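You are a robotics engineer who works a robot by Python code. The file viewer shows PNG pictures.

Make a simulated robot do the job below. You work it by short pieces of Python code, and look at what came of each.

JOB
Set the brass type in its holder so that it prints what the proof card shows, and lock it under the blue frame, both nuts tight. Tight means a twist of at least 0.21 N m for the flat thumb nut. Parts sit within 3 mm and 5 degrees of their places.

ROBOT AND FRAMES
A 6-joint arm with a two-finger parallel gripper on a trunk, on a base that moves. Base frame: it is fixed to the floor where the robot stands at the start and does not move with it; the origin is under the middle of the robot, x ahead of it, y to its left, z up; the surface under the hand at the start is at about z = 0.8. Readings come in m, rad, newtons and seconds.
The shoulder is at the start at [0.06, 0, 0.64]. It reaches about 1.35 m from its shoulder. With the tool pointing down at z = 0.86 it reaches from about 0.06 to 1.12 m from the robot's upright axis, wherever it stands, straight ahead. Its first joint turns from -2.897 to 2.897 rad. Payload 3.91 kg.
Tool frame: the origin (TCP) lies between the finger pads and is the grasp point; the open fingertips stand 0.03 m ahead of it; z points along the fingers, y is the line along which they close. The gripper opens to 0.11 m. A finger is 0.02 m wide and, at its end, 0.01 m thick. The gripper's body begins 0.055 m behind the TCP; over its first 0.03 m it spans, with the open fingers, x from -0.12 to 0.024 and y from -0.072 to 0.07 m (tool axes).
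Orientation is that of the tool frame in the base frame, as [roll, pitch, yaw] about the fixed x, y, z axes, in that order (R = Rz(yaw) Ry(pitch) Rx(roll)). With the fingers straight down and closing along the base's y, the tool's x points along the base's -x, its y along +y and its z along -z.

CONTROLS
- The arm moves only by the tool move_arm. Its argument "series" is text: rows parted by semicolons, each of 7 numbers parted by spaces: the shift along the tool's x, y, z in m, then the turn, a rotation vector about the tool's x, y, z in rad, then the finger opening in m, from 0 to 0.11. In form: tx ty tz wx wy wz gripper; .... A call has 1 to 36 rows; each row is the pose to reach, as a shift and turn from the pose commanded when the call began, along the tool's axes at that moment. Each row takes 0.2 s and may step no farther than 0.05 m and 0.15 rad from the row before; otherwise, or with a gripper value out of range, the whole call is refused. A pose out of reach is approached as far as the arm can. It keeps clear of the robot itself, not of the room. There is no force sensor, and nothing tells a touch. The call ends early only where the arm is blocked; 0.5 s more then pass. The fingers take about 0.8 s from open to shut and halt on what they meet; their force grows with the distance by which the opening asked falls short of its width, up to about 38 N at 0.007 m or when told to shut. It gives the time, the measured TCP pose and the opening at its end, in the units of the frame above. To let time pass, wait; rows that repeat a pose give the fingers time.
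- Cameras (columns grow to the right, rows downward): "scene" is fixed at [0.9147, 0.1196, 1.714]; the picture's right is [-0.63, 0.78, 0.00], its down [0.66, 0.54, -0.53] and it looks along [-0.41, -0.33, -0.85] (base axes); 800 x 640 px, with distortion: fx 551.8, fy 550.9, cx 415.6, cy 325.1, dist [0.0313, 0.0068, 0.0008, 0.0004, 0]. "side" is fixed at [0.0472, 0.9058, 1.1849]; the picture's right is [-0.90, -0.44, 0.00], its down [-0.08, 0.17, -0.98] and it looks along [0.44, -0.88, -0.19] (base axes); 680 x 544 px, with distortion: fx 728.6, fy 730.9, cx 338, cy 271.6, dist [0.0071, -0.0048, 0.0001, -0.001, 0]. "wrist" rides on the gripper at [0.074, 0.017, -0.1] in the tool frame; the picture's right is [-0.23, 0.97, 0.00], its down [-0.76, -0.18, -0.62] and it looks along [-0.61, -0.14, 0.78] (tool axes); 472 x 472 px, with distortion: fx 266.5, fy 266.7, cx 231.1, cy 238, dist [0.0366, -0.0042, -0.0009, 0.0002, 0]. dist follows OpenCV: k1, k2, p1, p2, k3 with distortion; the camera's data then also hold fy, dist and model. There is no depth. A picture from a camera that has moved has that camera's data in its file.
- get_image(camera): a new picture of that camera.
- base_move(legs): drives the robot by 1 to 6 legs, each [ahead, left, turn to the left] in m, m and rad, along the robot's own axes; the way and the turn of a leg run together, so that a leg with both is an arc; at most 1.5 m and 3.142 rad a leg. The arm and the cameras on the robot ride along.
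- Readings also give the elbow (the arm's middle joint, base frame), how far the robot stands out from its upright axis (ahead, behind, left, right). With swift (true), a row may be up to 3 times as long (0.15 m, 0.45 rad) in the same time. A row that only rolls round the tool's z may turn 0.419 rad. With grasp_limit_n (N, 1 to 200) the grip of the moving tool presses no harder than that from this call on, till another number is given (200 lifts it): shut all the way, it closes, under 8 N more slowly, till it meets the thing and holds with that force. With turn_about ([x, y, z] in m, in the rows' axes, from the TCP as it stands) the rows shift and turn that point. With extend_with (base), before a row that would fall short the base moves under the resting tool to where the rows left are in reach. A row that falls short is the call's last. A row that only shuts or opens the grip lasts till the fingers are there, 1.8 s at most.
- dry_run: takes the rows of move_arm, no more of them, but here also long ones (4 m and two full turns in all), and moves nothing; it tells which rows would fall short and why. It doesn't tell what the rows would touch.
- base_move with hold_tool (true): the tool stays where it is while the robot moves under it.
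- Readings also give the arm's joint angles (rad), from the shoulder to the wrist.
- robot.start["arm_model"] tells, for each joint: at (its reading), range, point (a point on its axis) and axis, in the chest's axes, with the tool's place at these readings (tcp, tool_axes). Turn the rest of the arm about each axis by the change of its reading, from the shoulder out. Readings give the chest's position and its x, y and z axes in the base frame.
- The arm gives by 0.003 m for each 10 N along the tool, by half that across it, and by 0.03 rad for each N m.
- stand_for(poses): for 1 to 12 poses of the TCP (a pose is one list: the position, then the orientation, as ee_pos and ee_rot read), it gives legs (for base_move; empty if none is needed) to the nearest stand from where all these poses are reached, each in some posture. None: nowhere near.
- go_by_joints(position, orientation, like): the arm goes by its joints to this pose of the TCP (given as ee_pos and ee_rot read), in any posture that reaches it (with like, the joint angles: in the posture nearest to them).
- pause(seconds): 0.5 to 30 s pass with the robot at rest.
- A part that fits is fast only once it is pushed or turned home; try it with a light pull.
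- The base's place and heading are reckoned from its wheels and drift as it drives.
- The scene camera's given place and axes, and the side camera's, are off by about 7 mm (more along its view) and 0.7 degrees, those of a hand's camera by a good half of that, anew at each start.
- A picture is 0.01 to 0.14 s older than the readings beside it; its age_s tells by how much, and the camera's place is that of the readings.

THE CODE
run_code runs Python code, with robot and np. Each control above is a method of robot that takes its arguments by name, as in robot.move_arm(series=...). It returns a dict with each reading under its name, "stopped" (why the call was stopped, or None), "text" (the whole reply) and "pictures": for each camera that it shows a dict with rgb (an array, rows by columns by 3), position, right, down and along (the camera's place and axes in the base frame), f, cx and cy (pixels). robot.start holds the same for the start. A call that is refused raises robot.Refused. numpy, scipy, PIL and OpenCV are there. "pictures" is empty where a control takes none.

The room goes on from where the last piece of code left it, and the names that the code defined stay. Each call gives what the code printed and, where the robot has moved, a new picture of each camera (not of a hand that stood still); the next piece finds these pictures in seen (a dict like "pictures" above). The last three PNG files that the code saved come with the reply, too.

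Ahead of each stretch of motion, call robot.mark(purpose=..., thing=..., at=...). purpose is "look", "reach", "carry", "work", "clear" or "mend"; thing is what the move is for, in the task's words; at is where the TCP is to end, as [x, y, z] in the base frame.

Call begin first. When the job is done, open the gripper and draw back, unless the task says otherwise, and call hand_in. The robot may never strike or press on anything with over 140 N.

Request:
begin()

```text
The code runs in /workdir/runs/start0.
time_s: 0.0
ee_pos: [0.6352, 0.1514, 1.0676]
ee_rot: [3.14, -0.002, -3.141]
width: 0.11
joint angles: [-0.258, -0.003, 0.0, 1.583, 0.0, 1.56, 0.258]
elbow: [0.1036, 0.0108, 1.2338]
robot x, y, heading: [-0.0013, -0.0048, 0.001]
stands out: [0.759, 0.305, 0.305, 0.305]
chest position: [0.0624, 0.0005, 0.6381]
chest axes: [[1.0, 0.0, -0.0029], [0.0, 1.0, -0.0005], [0.0029, 0.0005, 1.0]]
at 0 s; pictures: scene, wrist, side
```

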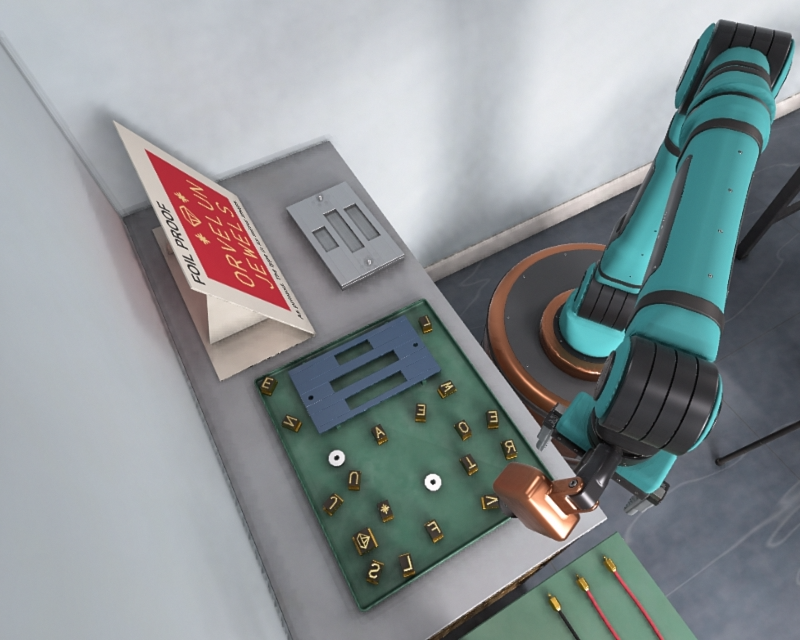

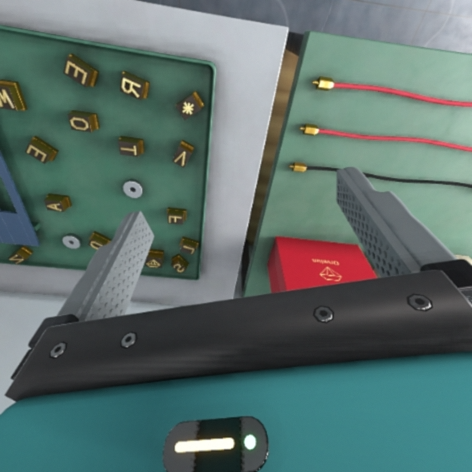

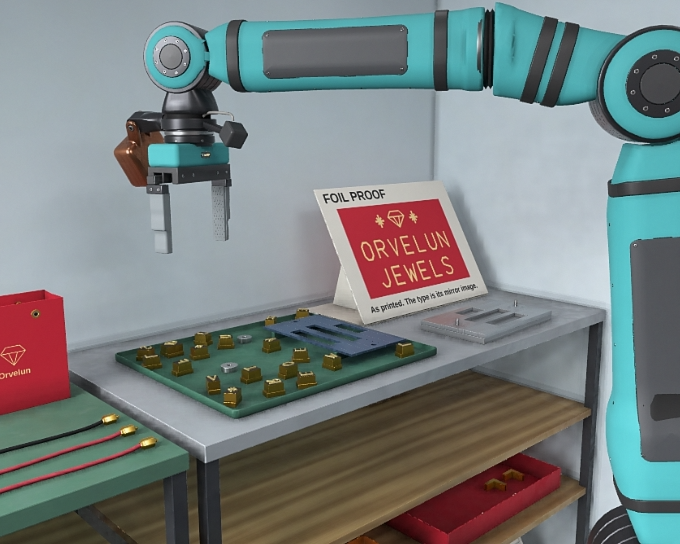

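```python
import cv2, numpy as np, os
from PIL import Image
print(robot.start.keys())
print(robot.start['text'])
print(robot.start['arm_model'])
P=robot.start['pictures']
for k,v in P.items():
    print(k,{a:(b if a!='rgb' else b.shape) for a,b in v.items()})
def crop(img,x0,y0,x1,y1,s,name):
    c=img[y0:y1,x0:x1]
    c=cv2.resize(c,None,fx=s,fy=s,interpolation=cv2.INTER_CUBIC)
    Image.fromarray(c).save(name)
crop(P['scene']['rgb'],240,290,560,620,4,'a.png')
crop(P['scene']['rgb'],100,110,420,390,4,'b.png')
crop(P['side']['rgb'],100,170,580,430,3,'c.png')
print(os.getcwd(), os.listdir('.'))
```

```text
dict_keys(['stopped', 'text', 'time_s', 'ee_pos', 'ee_rot', 'width', 'joint angles', 'elbow', 'robot x, y, heading', 'stands out', 'chest position', 'chest axes', 'pictures', 'arm_model'])
time_s: 0.0
ee_pos: [0.6352, 0.1514, 1.0676]
ee_rot: [3.14, -0.002, -3.141]
width: 0.11
joint angles: [-0.258, -0.003, 0.0, 1.583, 0.0, 1.56, 0.258]
elbow: [0.1036, 0.0108, 1.2338]
robot x, y, heading: [-0.0013, -0.0048, 0.001]
stands out: [0.759, 0.305, 0.305, 0.305]
chest position: [0.0624, 0.0005, 0.6381]
chest axes: [[1.0, 0.0, -0.0029], [0.0, 1.0, -0.0005], [0.0029, 0.0005, 1.0]]
{'at': [-0.25813, -0.00349, 0.0, 1.58249, -0.00052, 1.56067, 0.25813], 'range': [[-2.86234, 2.86234], [-1.46608, 2.05949], [0.0, 0.0], [0.03491, 2.56563], [-2.86234, 2.86234], [-2.00713, 2.00713], [-3.00197, 3.00197]], 'point': [[-0.0014, -0.0003, -0.1493], [-0.0019, -0.0003, 0.0007], [-0.003, -0.0006, 0.1785], [0.039, 0.0106, 0.5938], [0.2086, 0.0554, 0.6391], [0.5683, 0.1504, 0.6372], [0.5687, 0.1504, 0.5672]], 'axis': [[0.0029, 0.0005, -1.0], [-0.2552, 0.9669, -0.0002], [0.0, 0.0, 0.0], [-0.2552, 0.9669, -0.0002], [0.9669, 0.2552, -0.0052], [-0.2552, 0.9669, -0.0008], [0.005, 0.0005, -1.0]], 'slides':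 [False, False, False, False, False, False, False], 'tcp': [0.5694, 0.1504, 0.4322], 'tool_axes': [[-1.0, 0.0, -0.005], [0.0, 1.0, 0.0005], [0.005, 0.0005, -1.0]]}
scene {'position': array([0.9147, 0.1196, 1.714 ]), 'right': array([-0.6308,  0.7759,  0.    ]), 'down': array([ 0.6601,  0.5366, -0.5257]), 'along': array([-0.4079, -0.3316, -0.8507]), 'f': 551.8, 'cx': 415.6, 'cy': 325.1, 'fy': 550.9, 'dist': array([0.0313, 0.0068, 0.0008, 0.0004, 0.    ]), 'model': 'radial', 'age_s': 0.095, 'rgb': (640, 800, 3)}
wrist {'position': array([0.5628, 0.1684, 1.1681]), 'right': array([ 2.252e-01,  9.743e-01, -3.000e-04]), 'down': array([ 0.7621, -0.176 ,  0.623 ]), 'along': array([ 0.607 , -0.1406, -0.7822]), 'f': 266.5, 'cx': 231.1, 'cy': 238.0, 'fy': 266.7, 'dist': array([ 0.0366, -0.0042, -0.0009,  0.0002,  0.    ]), 'model': 'radial', 'age_s': 0.047, 'rgb': (472, 472, 3)}
side {'position': array([0.0472, 0.9058, 1.1849]), 'right': array([-0.896 , -0.4441,  0.    ]), 'down': array([-0.0847,  0.171 , -0.9816]), 'along': array([ 0.436 , -0.8795, -0.1908]), 'f': 728.6, 'cx': 338.0, 'cy': 271.6, 'fy': 730.9, 'dist': array([ 0.0071, -0.0048,  0.0001, -0.001 ,  0.    ]), 'model': 'radial', 'age_s': 0.094, 'rgb': (544, 680, 3)}
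/workdir/runs/start0 ['now.json', '.link', '.new', 'a.png', '.mark', 'c.png', '.shown', 'printed.txt', 'pics', 'b.png']
at 0 s; pictures: a.png, b.png, c.png
```

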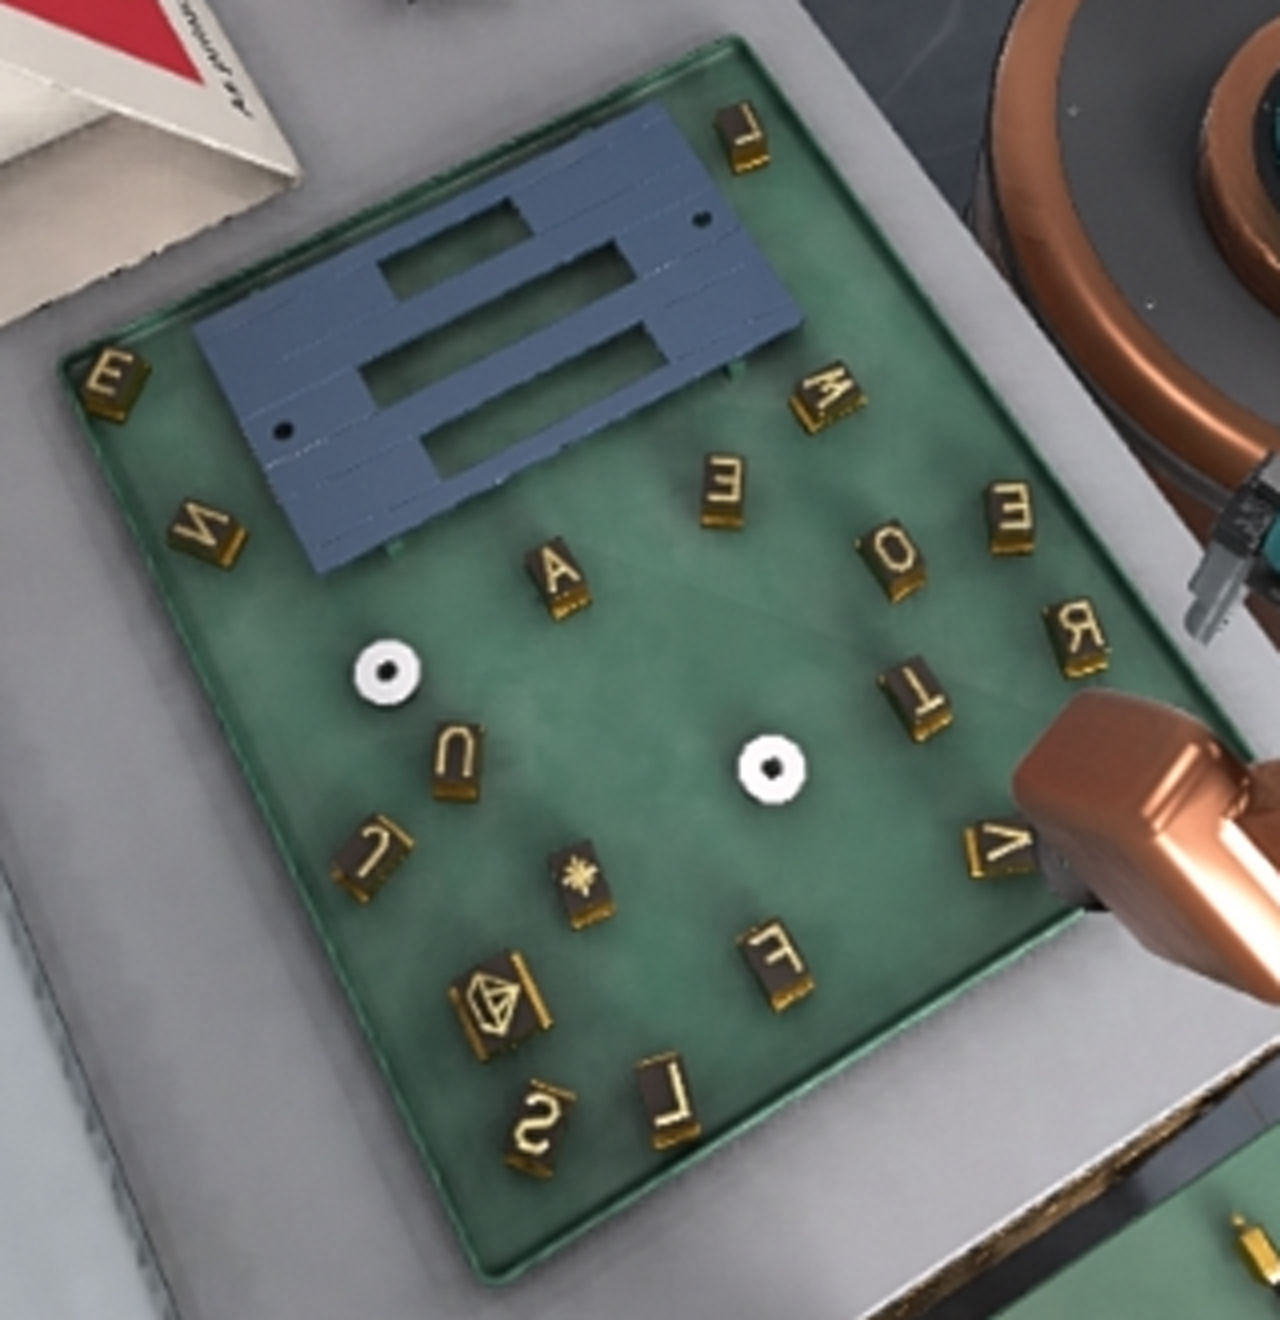

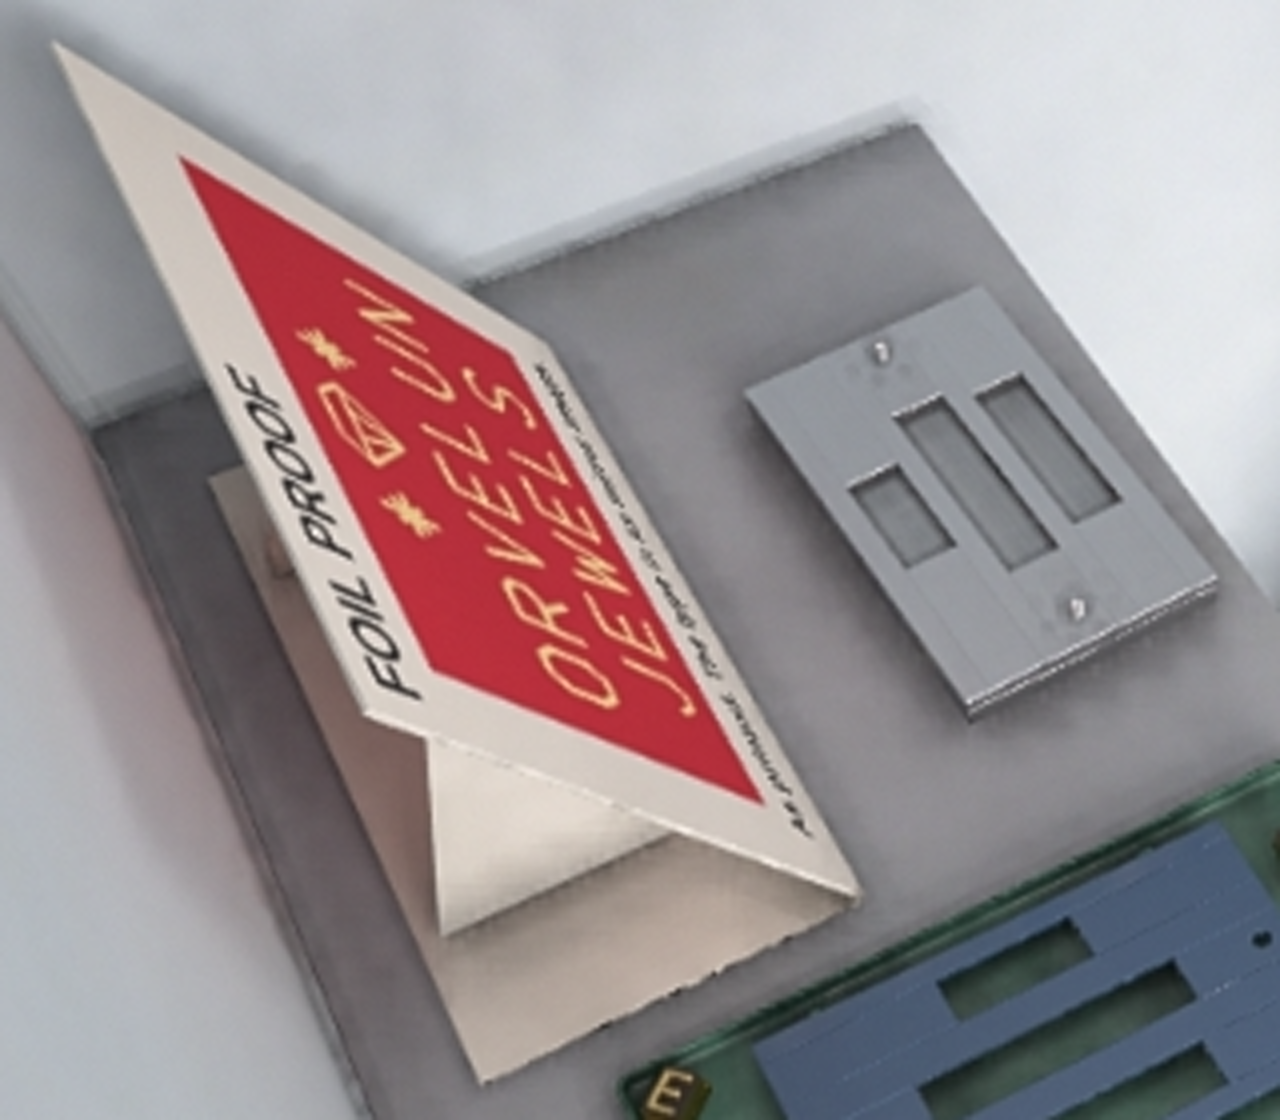

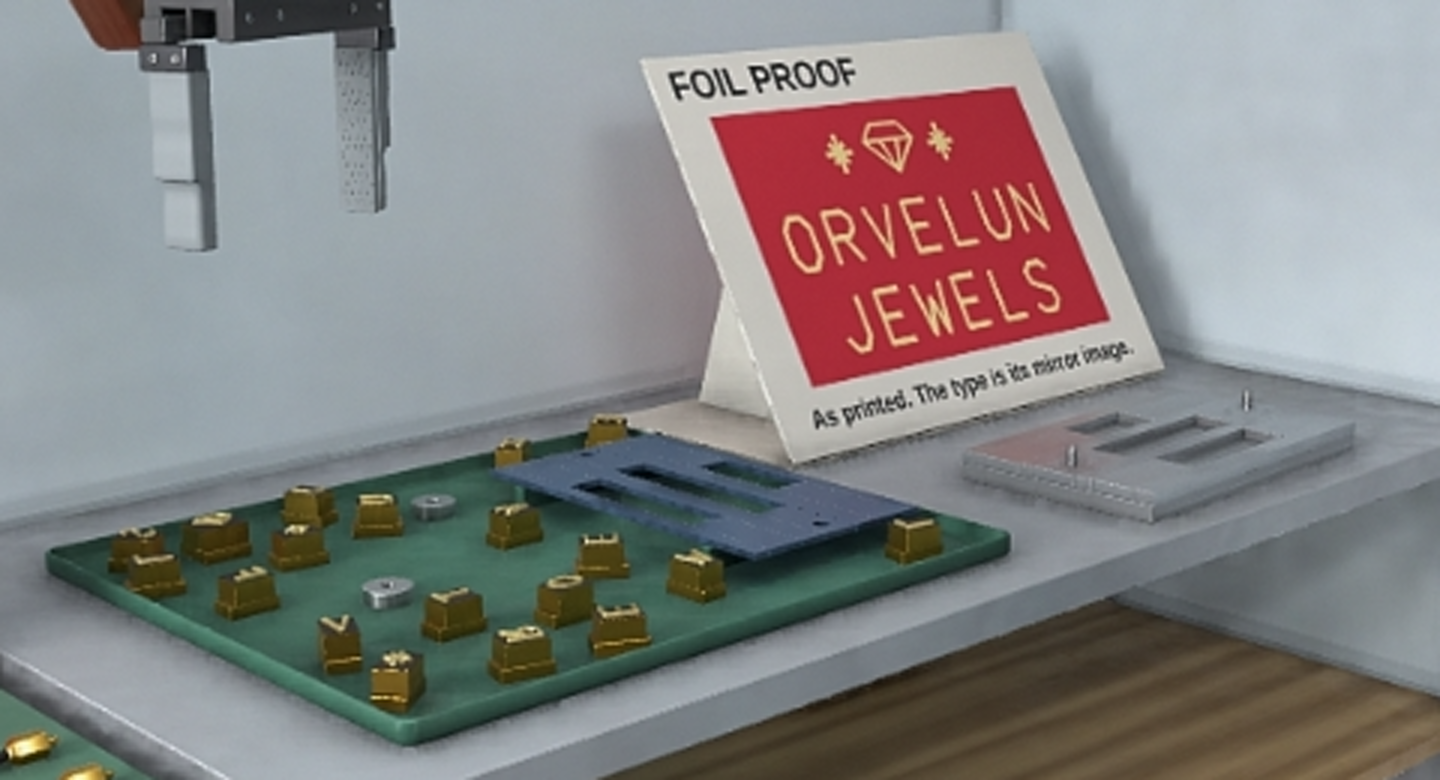

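```python
from scipy.spatial.transform import Rotation as Rot
def camR(c): return np.array([c['right'],c['down'],c['along']],float)
def Kof(c): return np.array([[c['f'],0,c['cx']],[0,c['fy'],c['cy']],[0,0,1.]])
def proj(c,X):
    X=np.atleast_2d(np.asarray(X,float))
    Y=(X-c['position'])@camR(c).T
    x=Y[:,0]/Y[:,2]; y=Y[:,1]/Y[:,2]
    k1,k2,p1,p2,k3=c['dist']; r2=x*x+y*y
    d=1+k1*r2+k2*r2*r2+k3*r2**3
    xd=x*d+2*p1*x*y+p2*(r2+2*x*x); yd=y*d+p1*(r2+2*y*y)+2*p2*x*y
    return np.stack([c['f']*xd+c['cx'],c['fy']*yd+c['cy']],1)
def ray(c,uv):
    uv=np.atleast_2d(np.asarray(uv,float))
    n=cv2.undistortPointsIter(uv.reshape(-1,1,2),Kof(c),np.asarray(c['dist'],float),None,None,(3,50,1e-10)).reshape(-1,2)
    d=np.c_[n,np.ones(len(n))]@camR(c)
    return d/np.linalg.norm(d,axis=1,keepdims=True)
def onz(c,uv,z):
    d=ray(c,uv); t=(z-c['position'][2])/d[:,2]
    return c['position']+d*t[:,None]
def tri(obs):
    A=np.zeros((3,3));b=np.zeros(3)
    for c,uv in obs:
        d=ray(c,uv)[0]; M=np.eye(3)-np.outer(d,d); A+=M; b+=M@c['position']
    X=np.linalg.solve(A,b)
    return X,[np.round(proj(c,X)[0]-uv,1) for c,uv in obs]
def topview(c,x0,x1,y0,y1,z,res=0.0003,img=None):
    # picture up = +x, picture left = +y
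    xs=np.arange(x1,x0,-res); ys=np.arange(y1,y0,-res)
    YY,XX=np.meshgrid(ys,xs)
    uv=proj(c,np.c_[XX.ravel(),YY.ravel(),np.full(XX.size,z)]).astype(np.float32)
    im=c['rgb'] if img is None else img
    return cv2.remap(im,uv[:,0].reshape(XX.shape),uv[:,1].reshape(XX.shape),cv2.INTER_CUBIC)
def avgpic(cam,n=6):
    L=[robot.get_image(camera=cam)['pictures'][cam] for i in range(n)]
    c=dict(L[-1]); c['rgb']=np.clip(np.mean([l['rgb'].astype(float) for l in L],0)+0.5,0,255).astype(np.uint8)
    return c
def save(im,name): Image.fromarray(im).save(name)
import time
t=time.time()
S0=avgpic('scene');D0=avgpic('side');W0=avgpic('wrist')
print(time.time()-t)
print(tri([(S0,(336.5,457.8)),(D0,(244,338)),(W0,(71,241))]))
print(tri([(S0,(433,482)),(D0,(229,366)),(W0,(133,188))]))
print(tri([(S0,(320,197)),(D0,(516,301))]))
print(tri([(S0,(369.5,261)),(D0,(457.5,319))]))
save(topview(S0,0.35,0.85,-0.5,0.2,0.82,0.0005),'a.png')
crop(W0['rgb'],0,0,300,320,4,'b.png')
```

```text
11.718860626220703
(array([ 0.7735031 , -0.16468864,  0.81528324]), [array([-0.3,  4. ]), array([-2.2, -1.3]), array([-5.8, -3.5])])
(array([ 0.70380595, -0.01658217,  0.81686887]), [array([-0.4,  3.4]), array([-2.6, -1.8]), array([-5. , -4.8])])
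(array([ 0.37160047, -0.5907565 ,  0.83508762]), [array([-0.1,  0.9]), array([ 0.7, -0.6])])
(array([ 0.43597319, -0.3894696 ,  0.83591106]), [array([-0.1,  0.8]), array([ 0.7, -0.6])])
at 0 s; pictures: a.png, b.png
```

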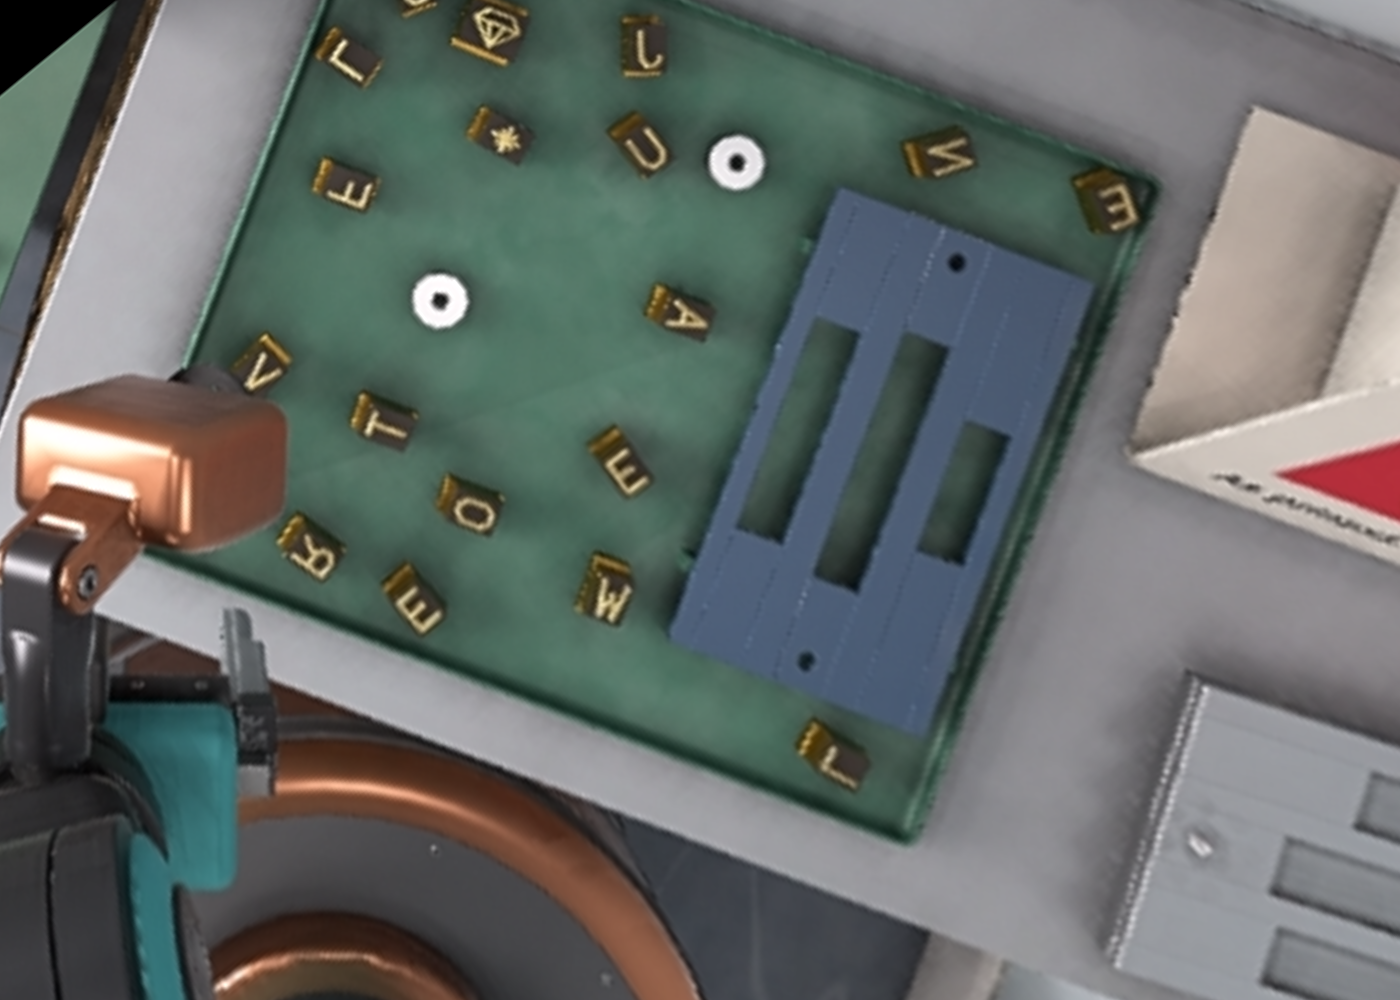

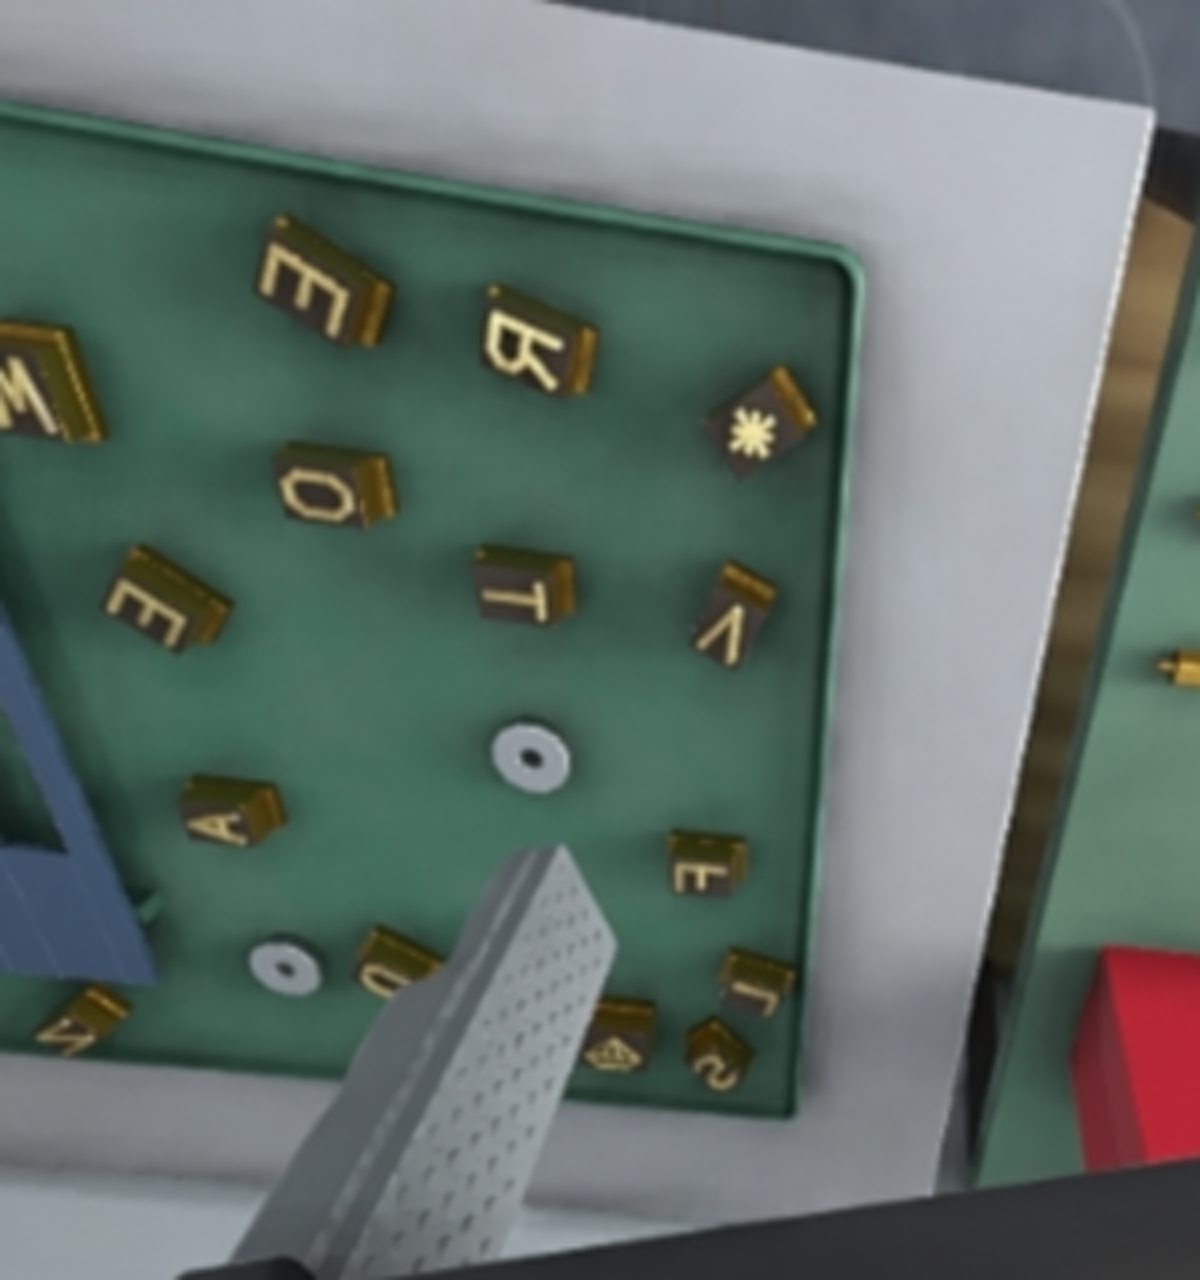

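```python
def zoom(c,x0,y0,x1,y1,s,name=None,pts=None,step=10,lines=None,gamma=1.0,grid=True):
    img=c['rgb'] if isinstance(c,dict) else c
    W=int((x1-x0)*s);H=int((y1-y0)*s)
    M=np.array([[1/s,0,x0],[0,1/s,y0]])
    o=cv2.warpAffine(img,M,(W,H),flags=cv2.INTER_CUBIC|cv2.WARP_INVERSE_MAP)
    if gamma!=1: o=(255*(o/255.)**gamma).astype(np.uint8)
    o=np.ascontiguousarray(o)
    if grid:
      for x in range(int(np.ceil(x0/step))*step,int(x1),step):
        X=int(round((x-x0)*s)); cv2.line(o,(X,0),(X,8),(255,255,0),1); cv2.putText(o,str(x),(X+2,18),0,0.38,(255,255,0),1)
        for y in range(int(np.ceil(y0/step))*step,int(y1),step):
            cv2.circle(o,(X,int(round((y-y0)*s))),1,(255,0,255),-1)
      for y in range(int(np.ceil(y0/step))*step,int(y1),step):
        Y=int(round((y-y0)*s)); cv2.line(o,(0,Y),(8,Y),(255,255,0),1); cv2.putText(o,str(y),(10,Y+4),0,0.38,(255,255,0),1)
    if lines is not None:
        for l in lines:
            p=((np.asarray(l)-[x0,y0])*s*16).round().astype(np.int32)
            cv2.polylines(o,[p],False,(0,255,255),1,cv2.LINE_AA,4)
    if pts is not None:
        for p in np.atleast_2d(pts):
            cv2.drawMarker(o,(int(round((p[0]-x0)*s)),int(round((p[1]-y0)*s))),(255,0,0),cv2.MARKER_CROSS,9,1)
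    if name: save(o,name)
    return o
zoom(D0,105,300,290,425,8,'a.png')
zoom(D0,255,295,445,400,8,'b.png')
zoom(D0,410,285,565,355,10,'c.png')
```

```text
at 0 s; pictures: a.png, b.png, c.png
```

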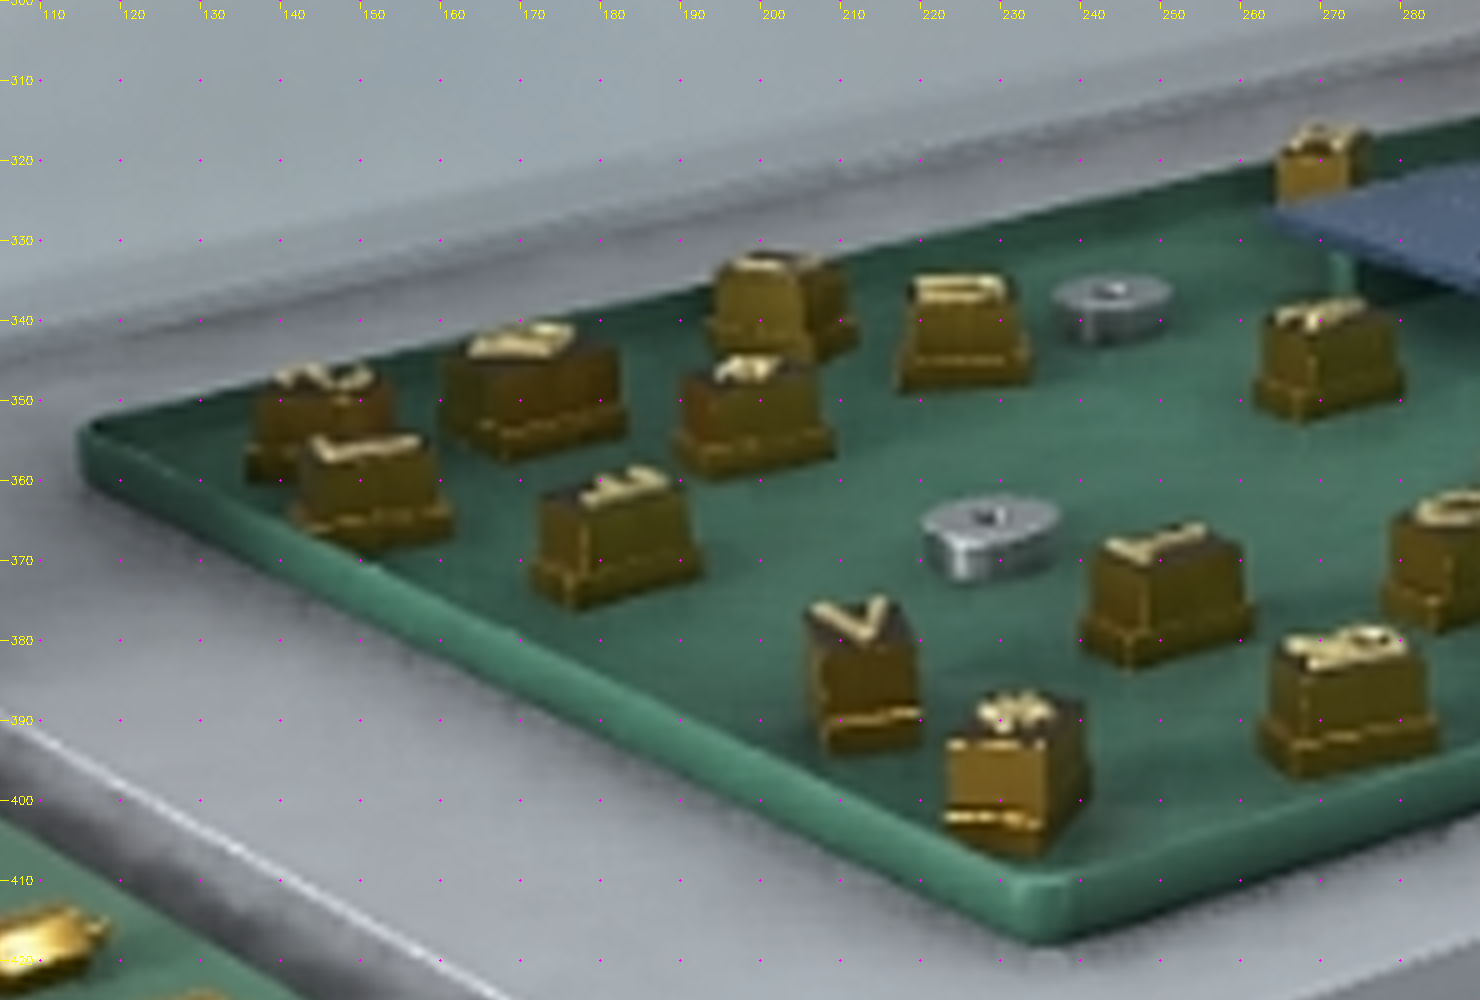

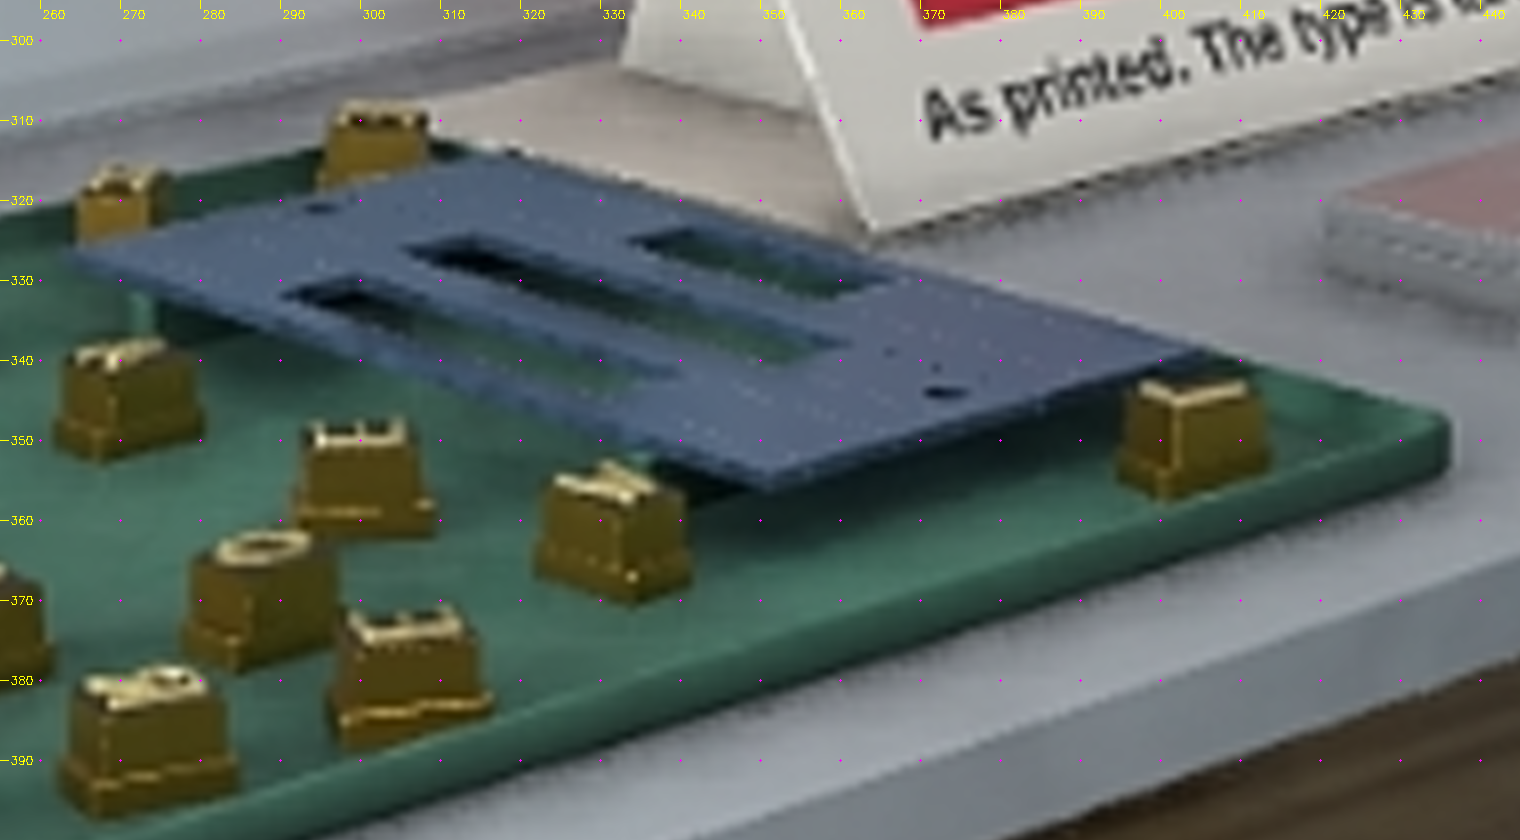

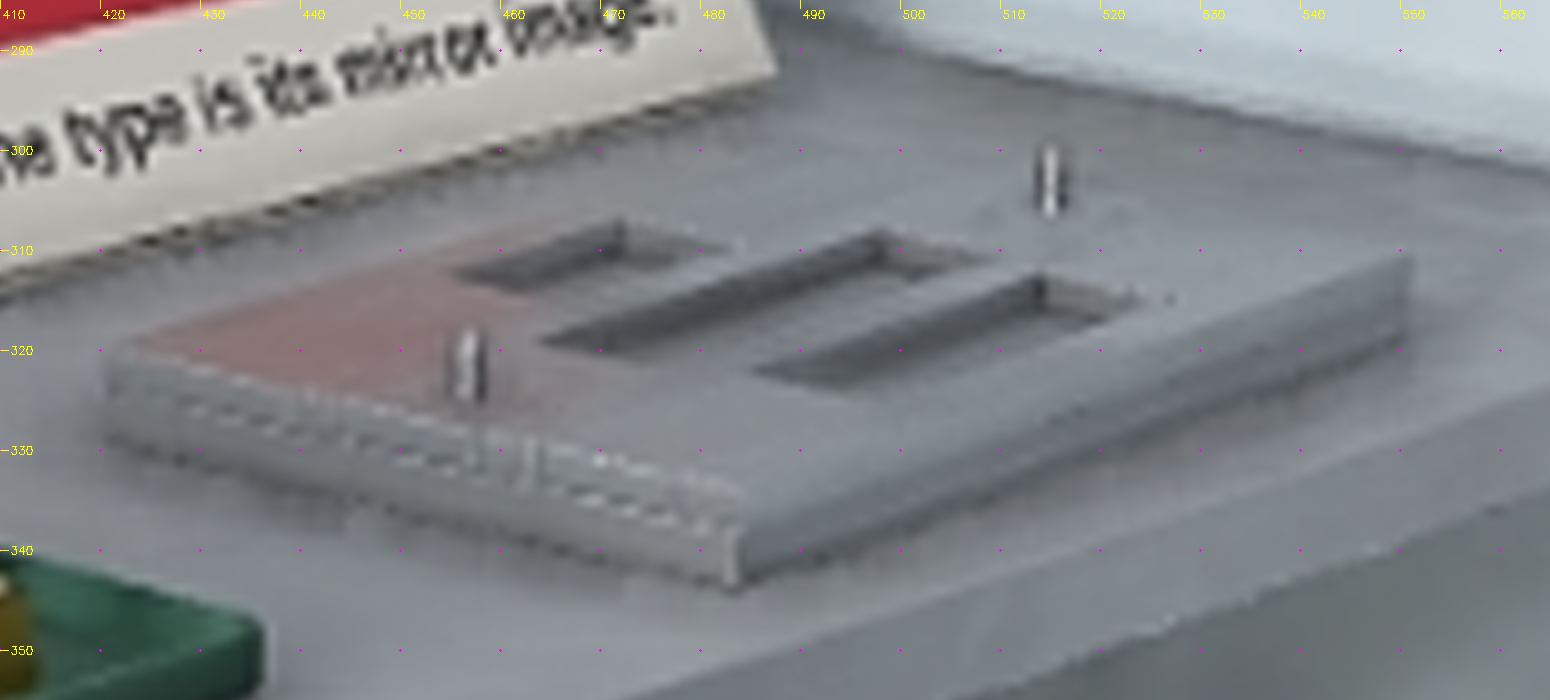

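```python
zoom(S0,275,170,415,300,10,'a.png')
zoom(S0,245,295,465,470,7,'b.png')
zoom(S0,310,390,540,620,6,'c.png')
```

```text
at 0 s; pictures: a.png, b.png, c.png
```

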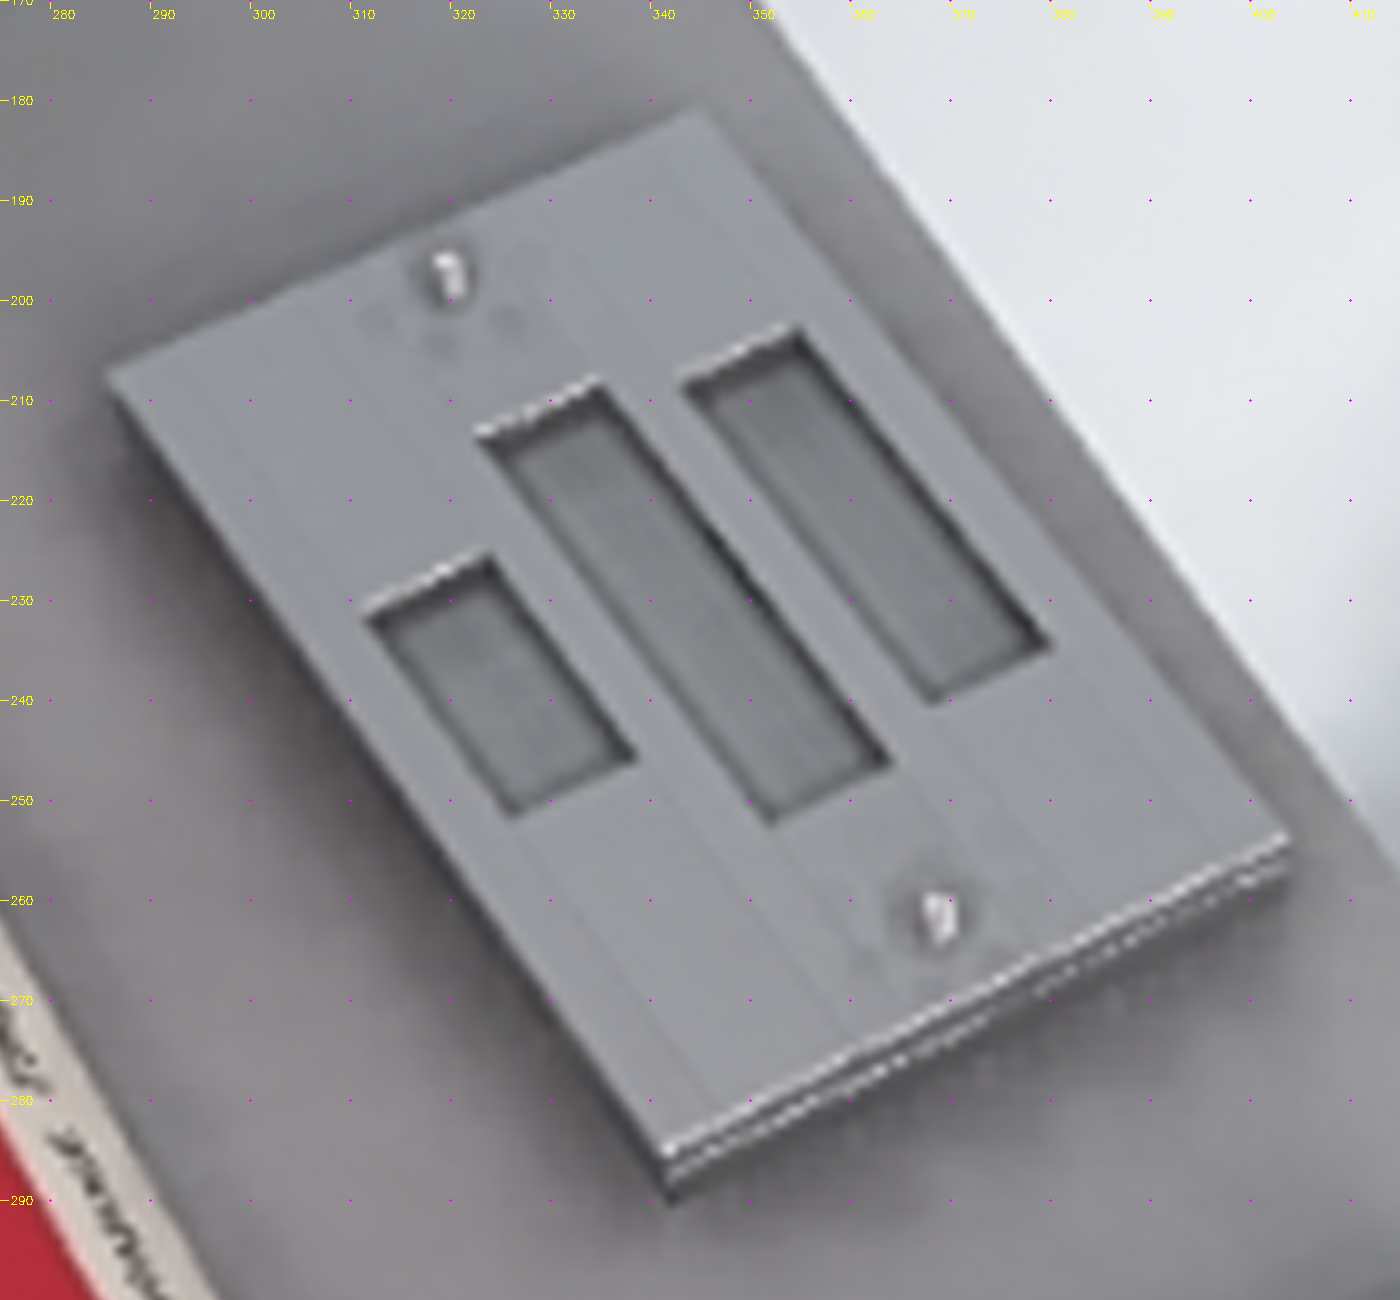

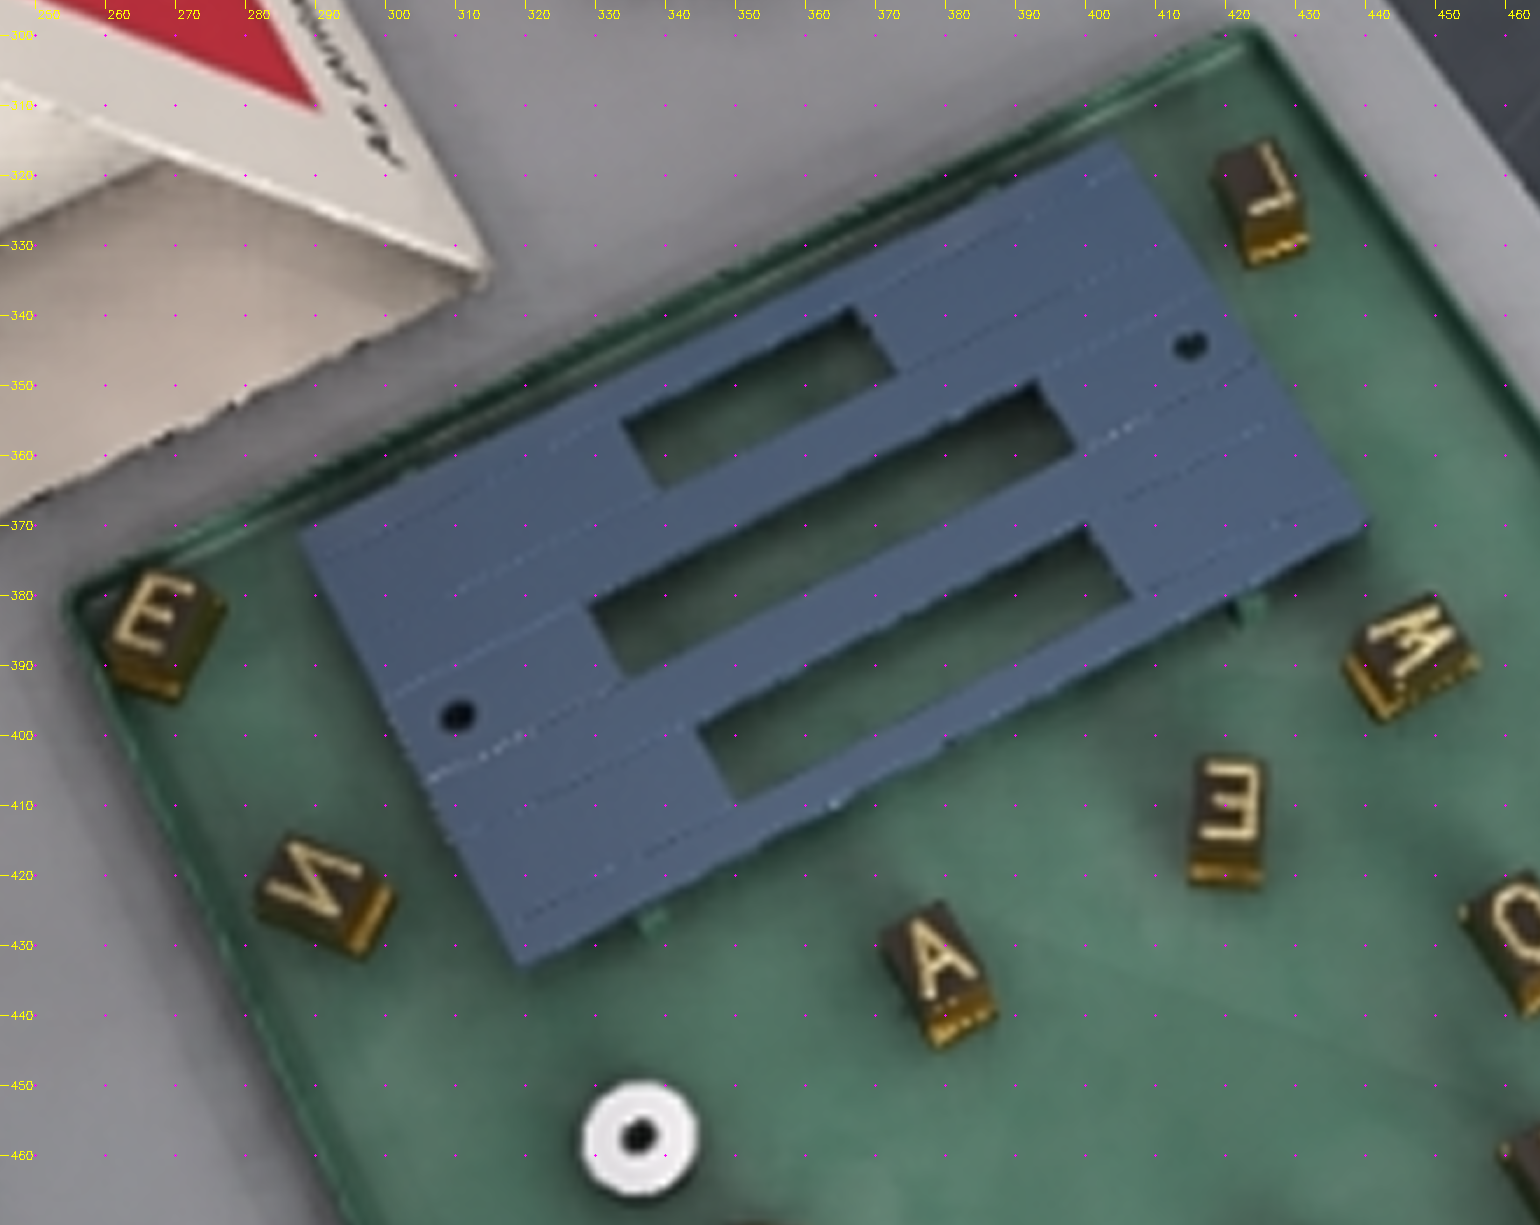

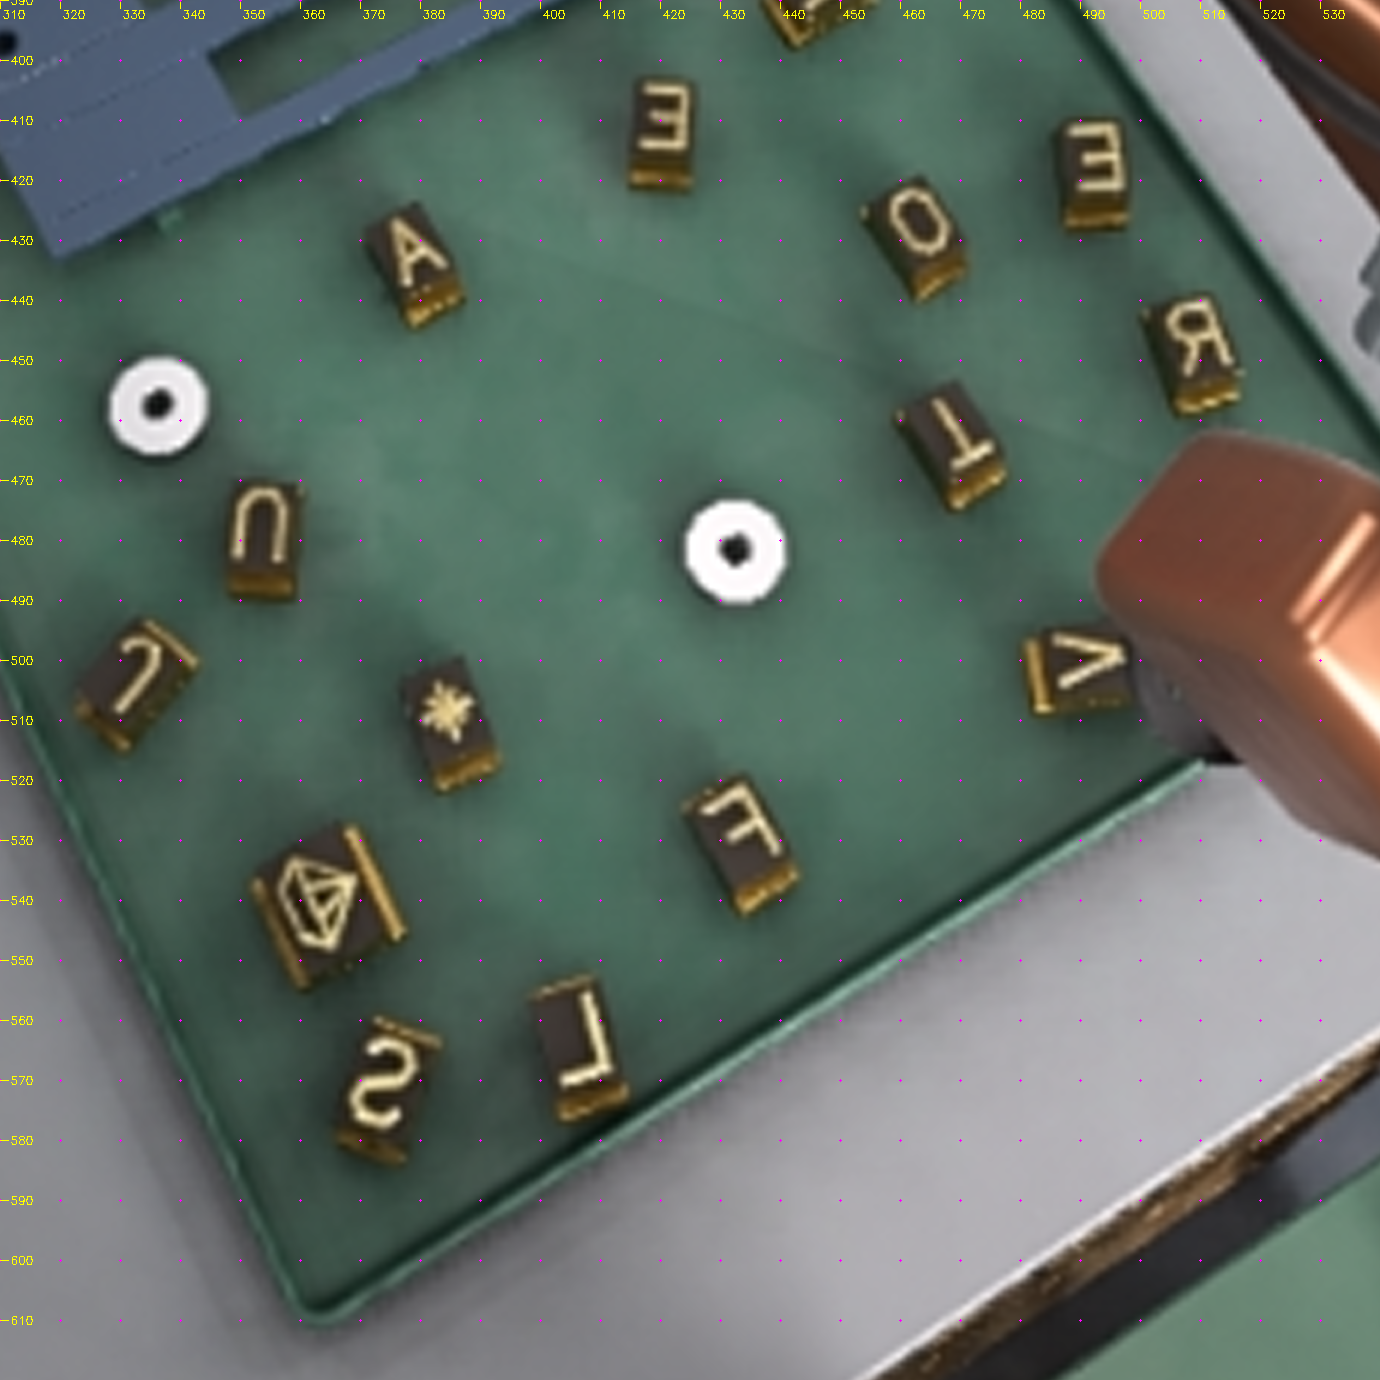

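```python
zoom(W0,0,20,230,290,6,'a.png')
zoom(D0,105,100,265,270,8,'b.png')
zoom(S0,485,380,690,550,7,'c.png')
```

```text
at 0 s; pictures: a.png, b.png, c.png
```

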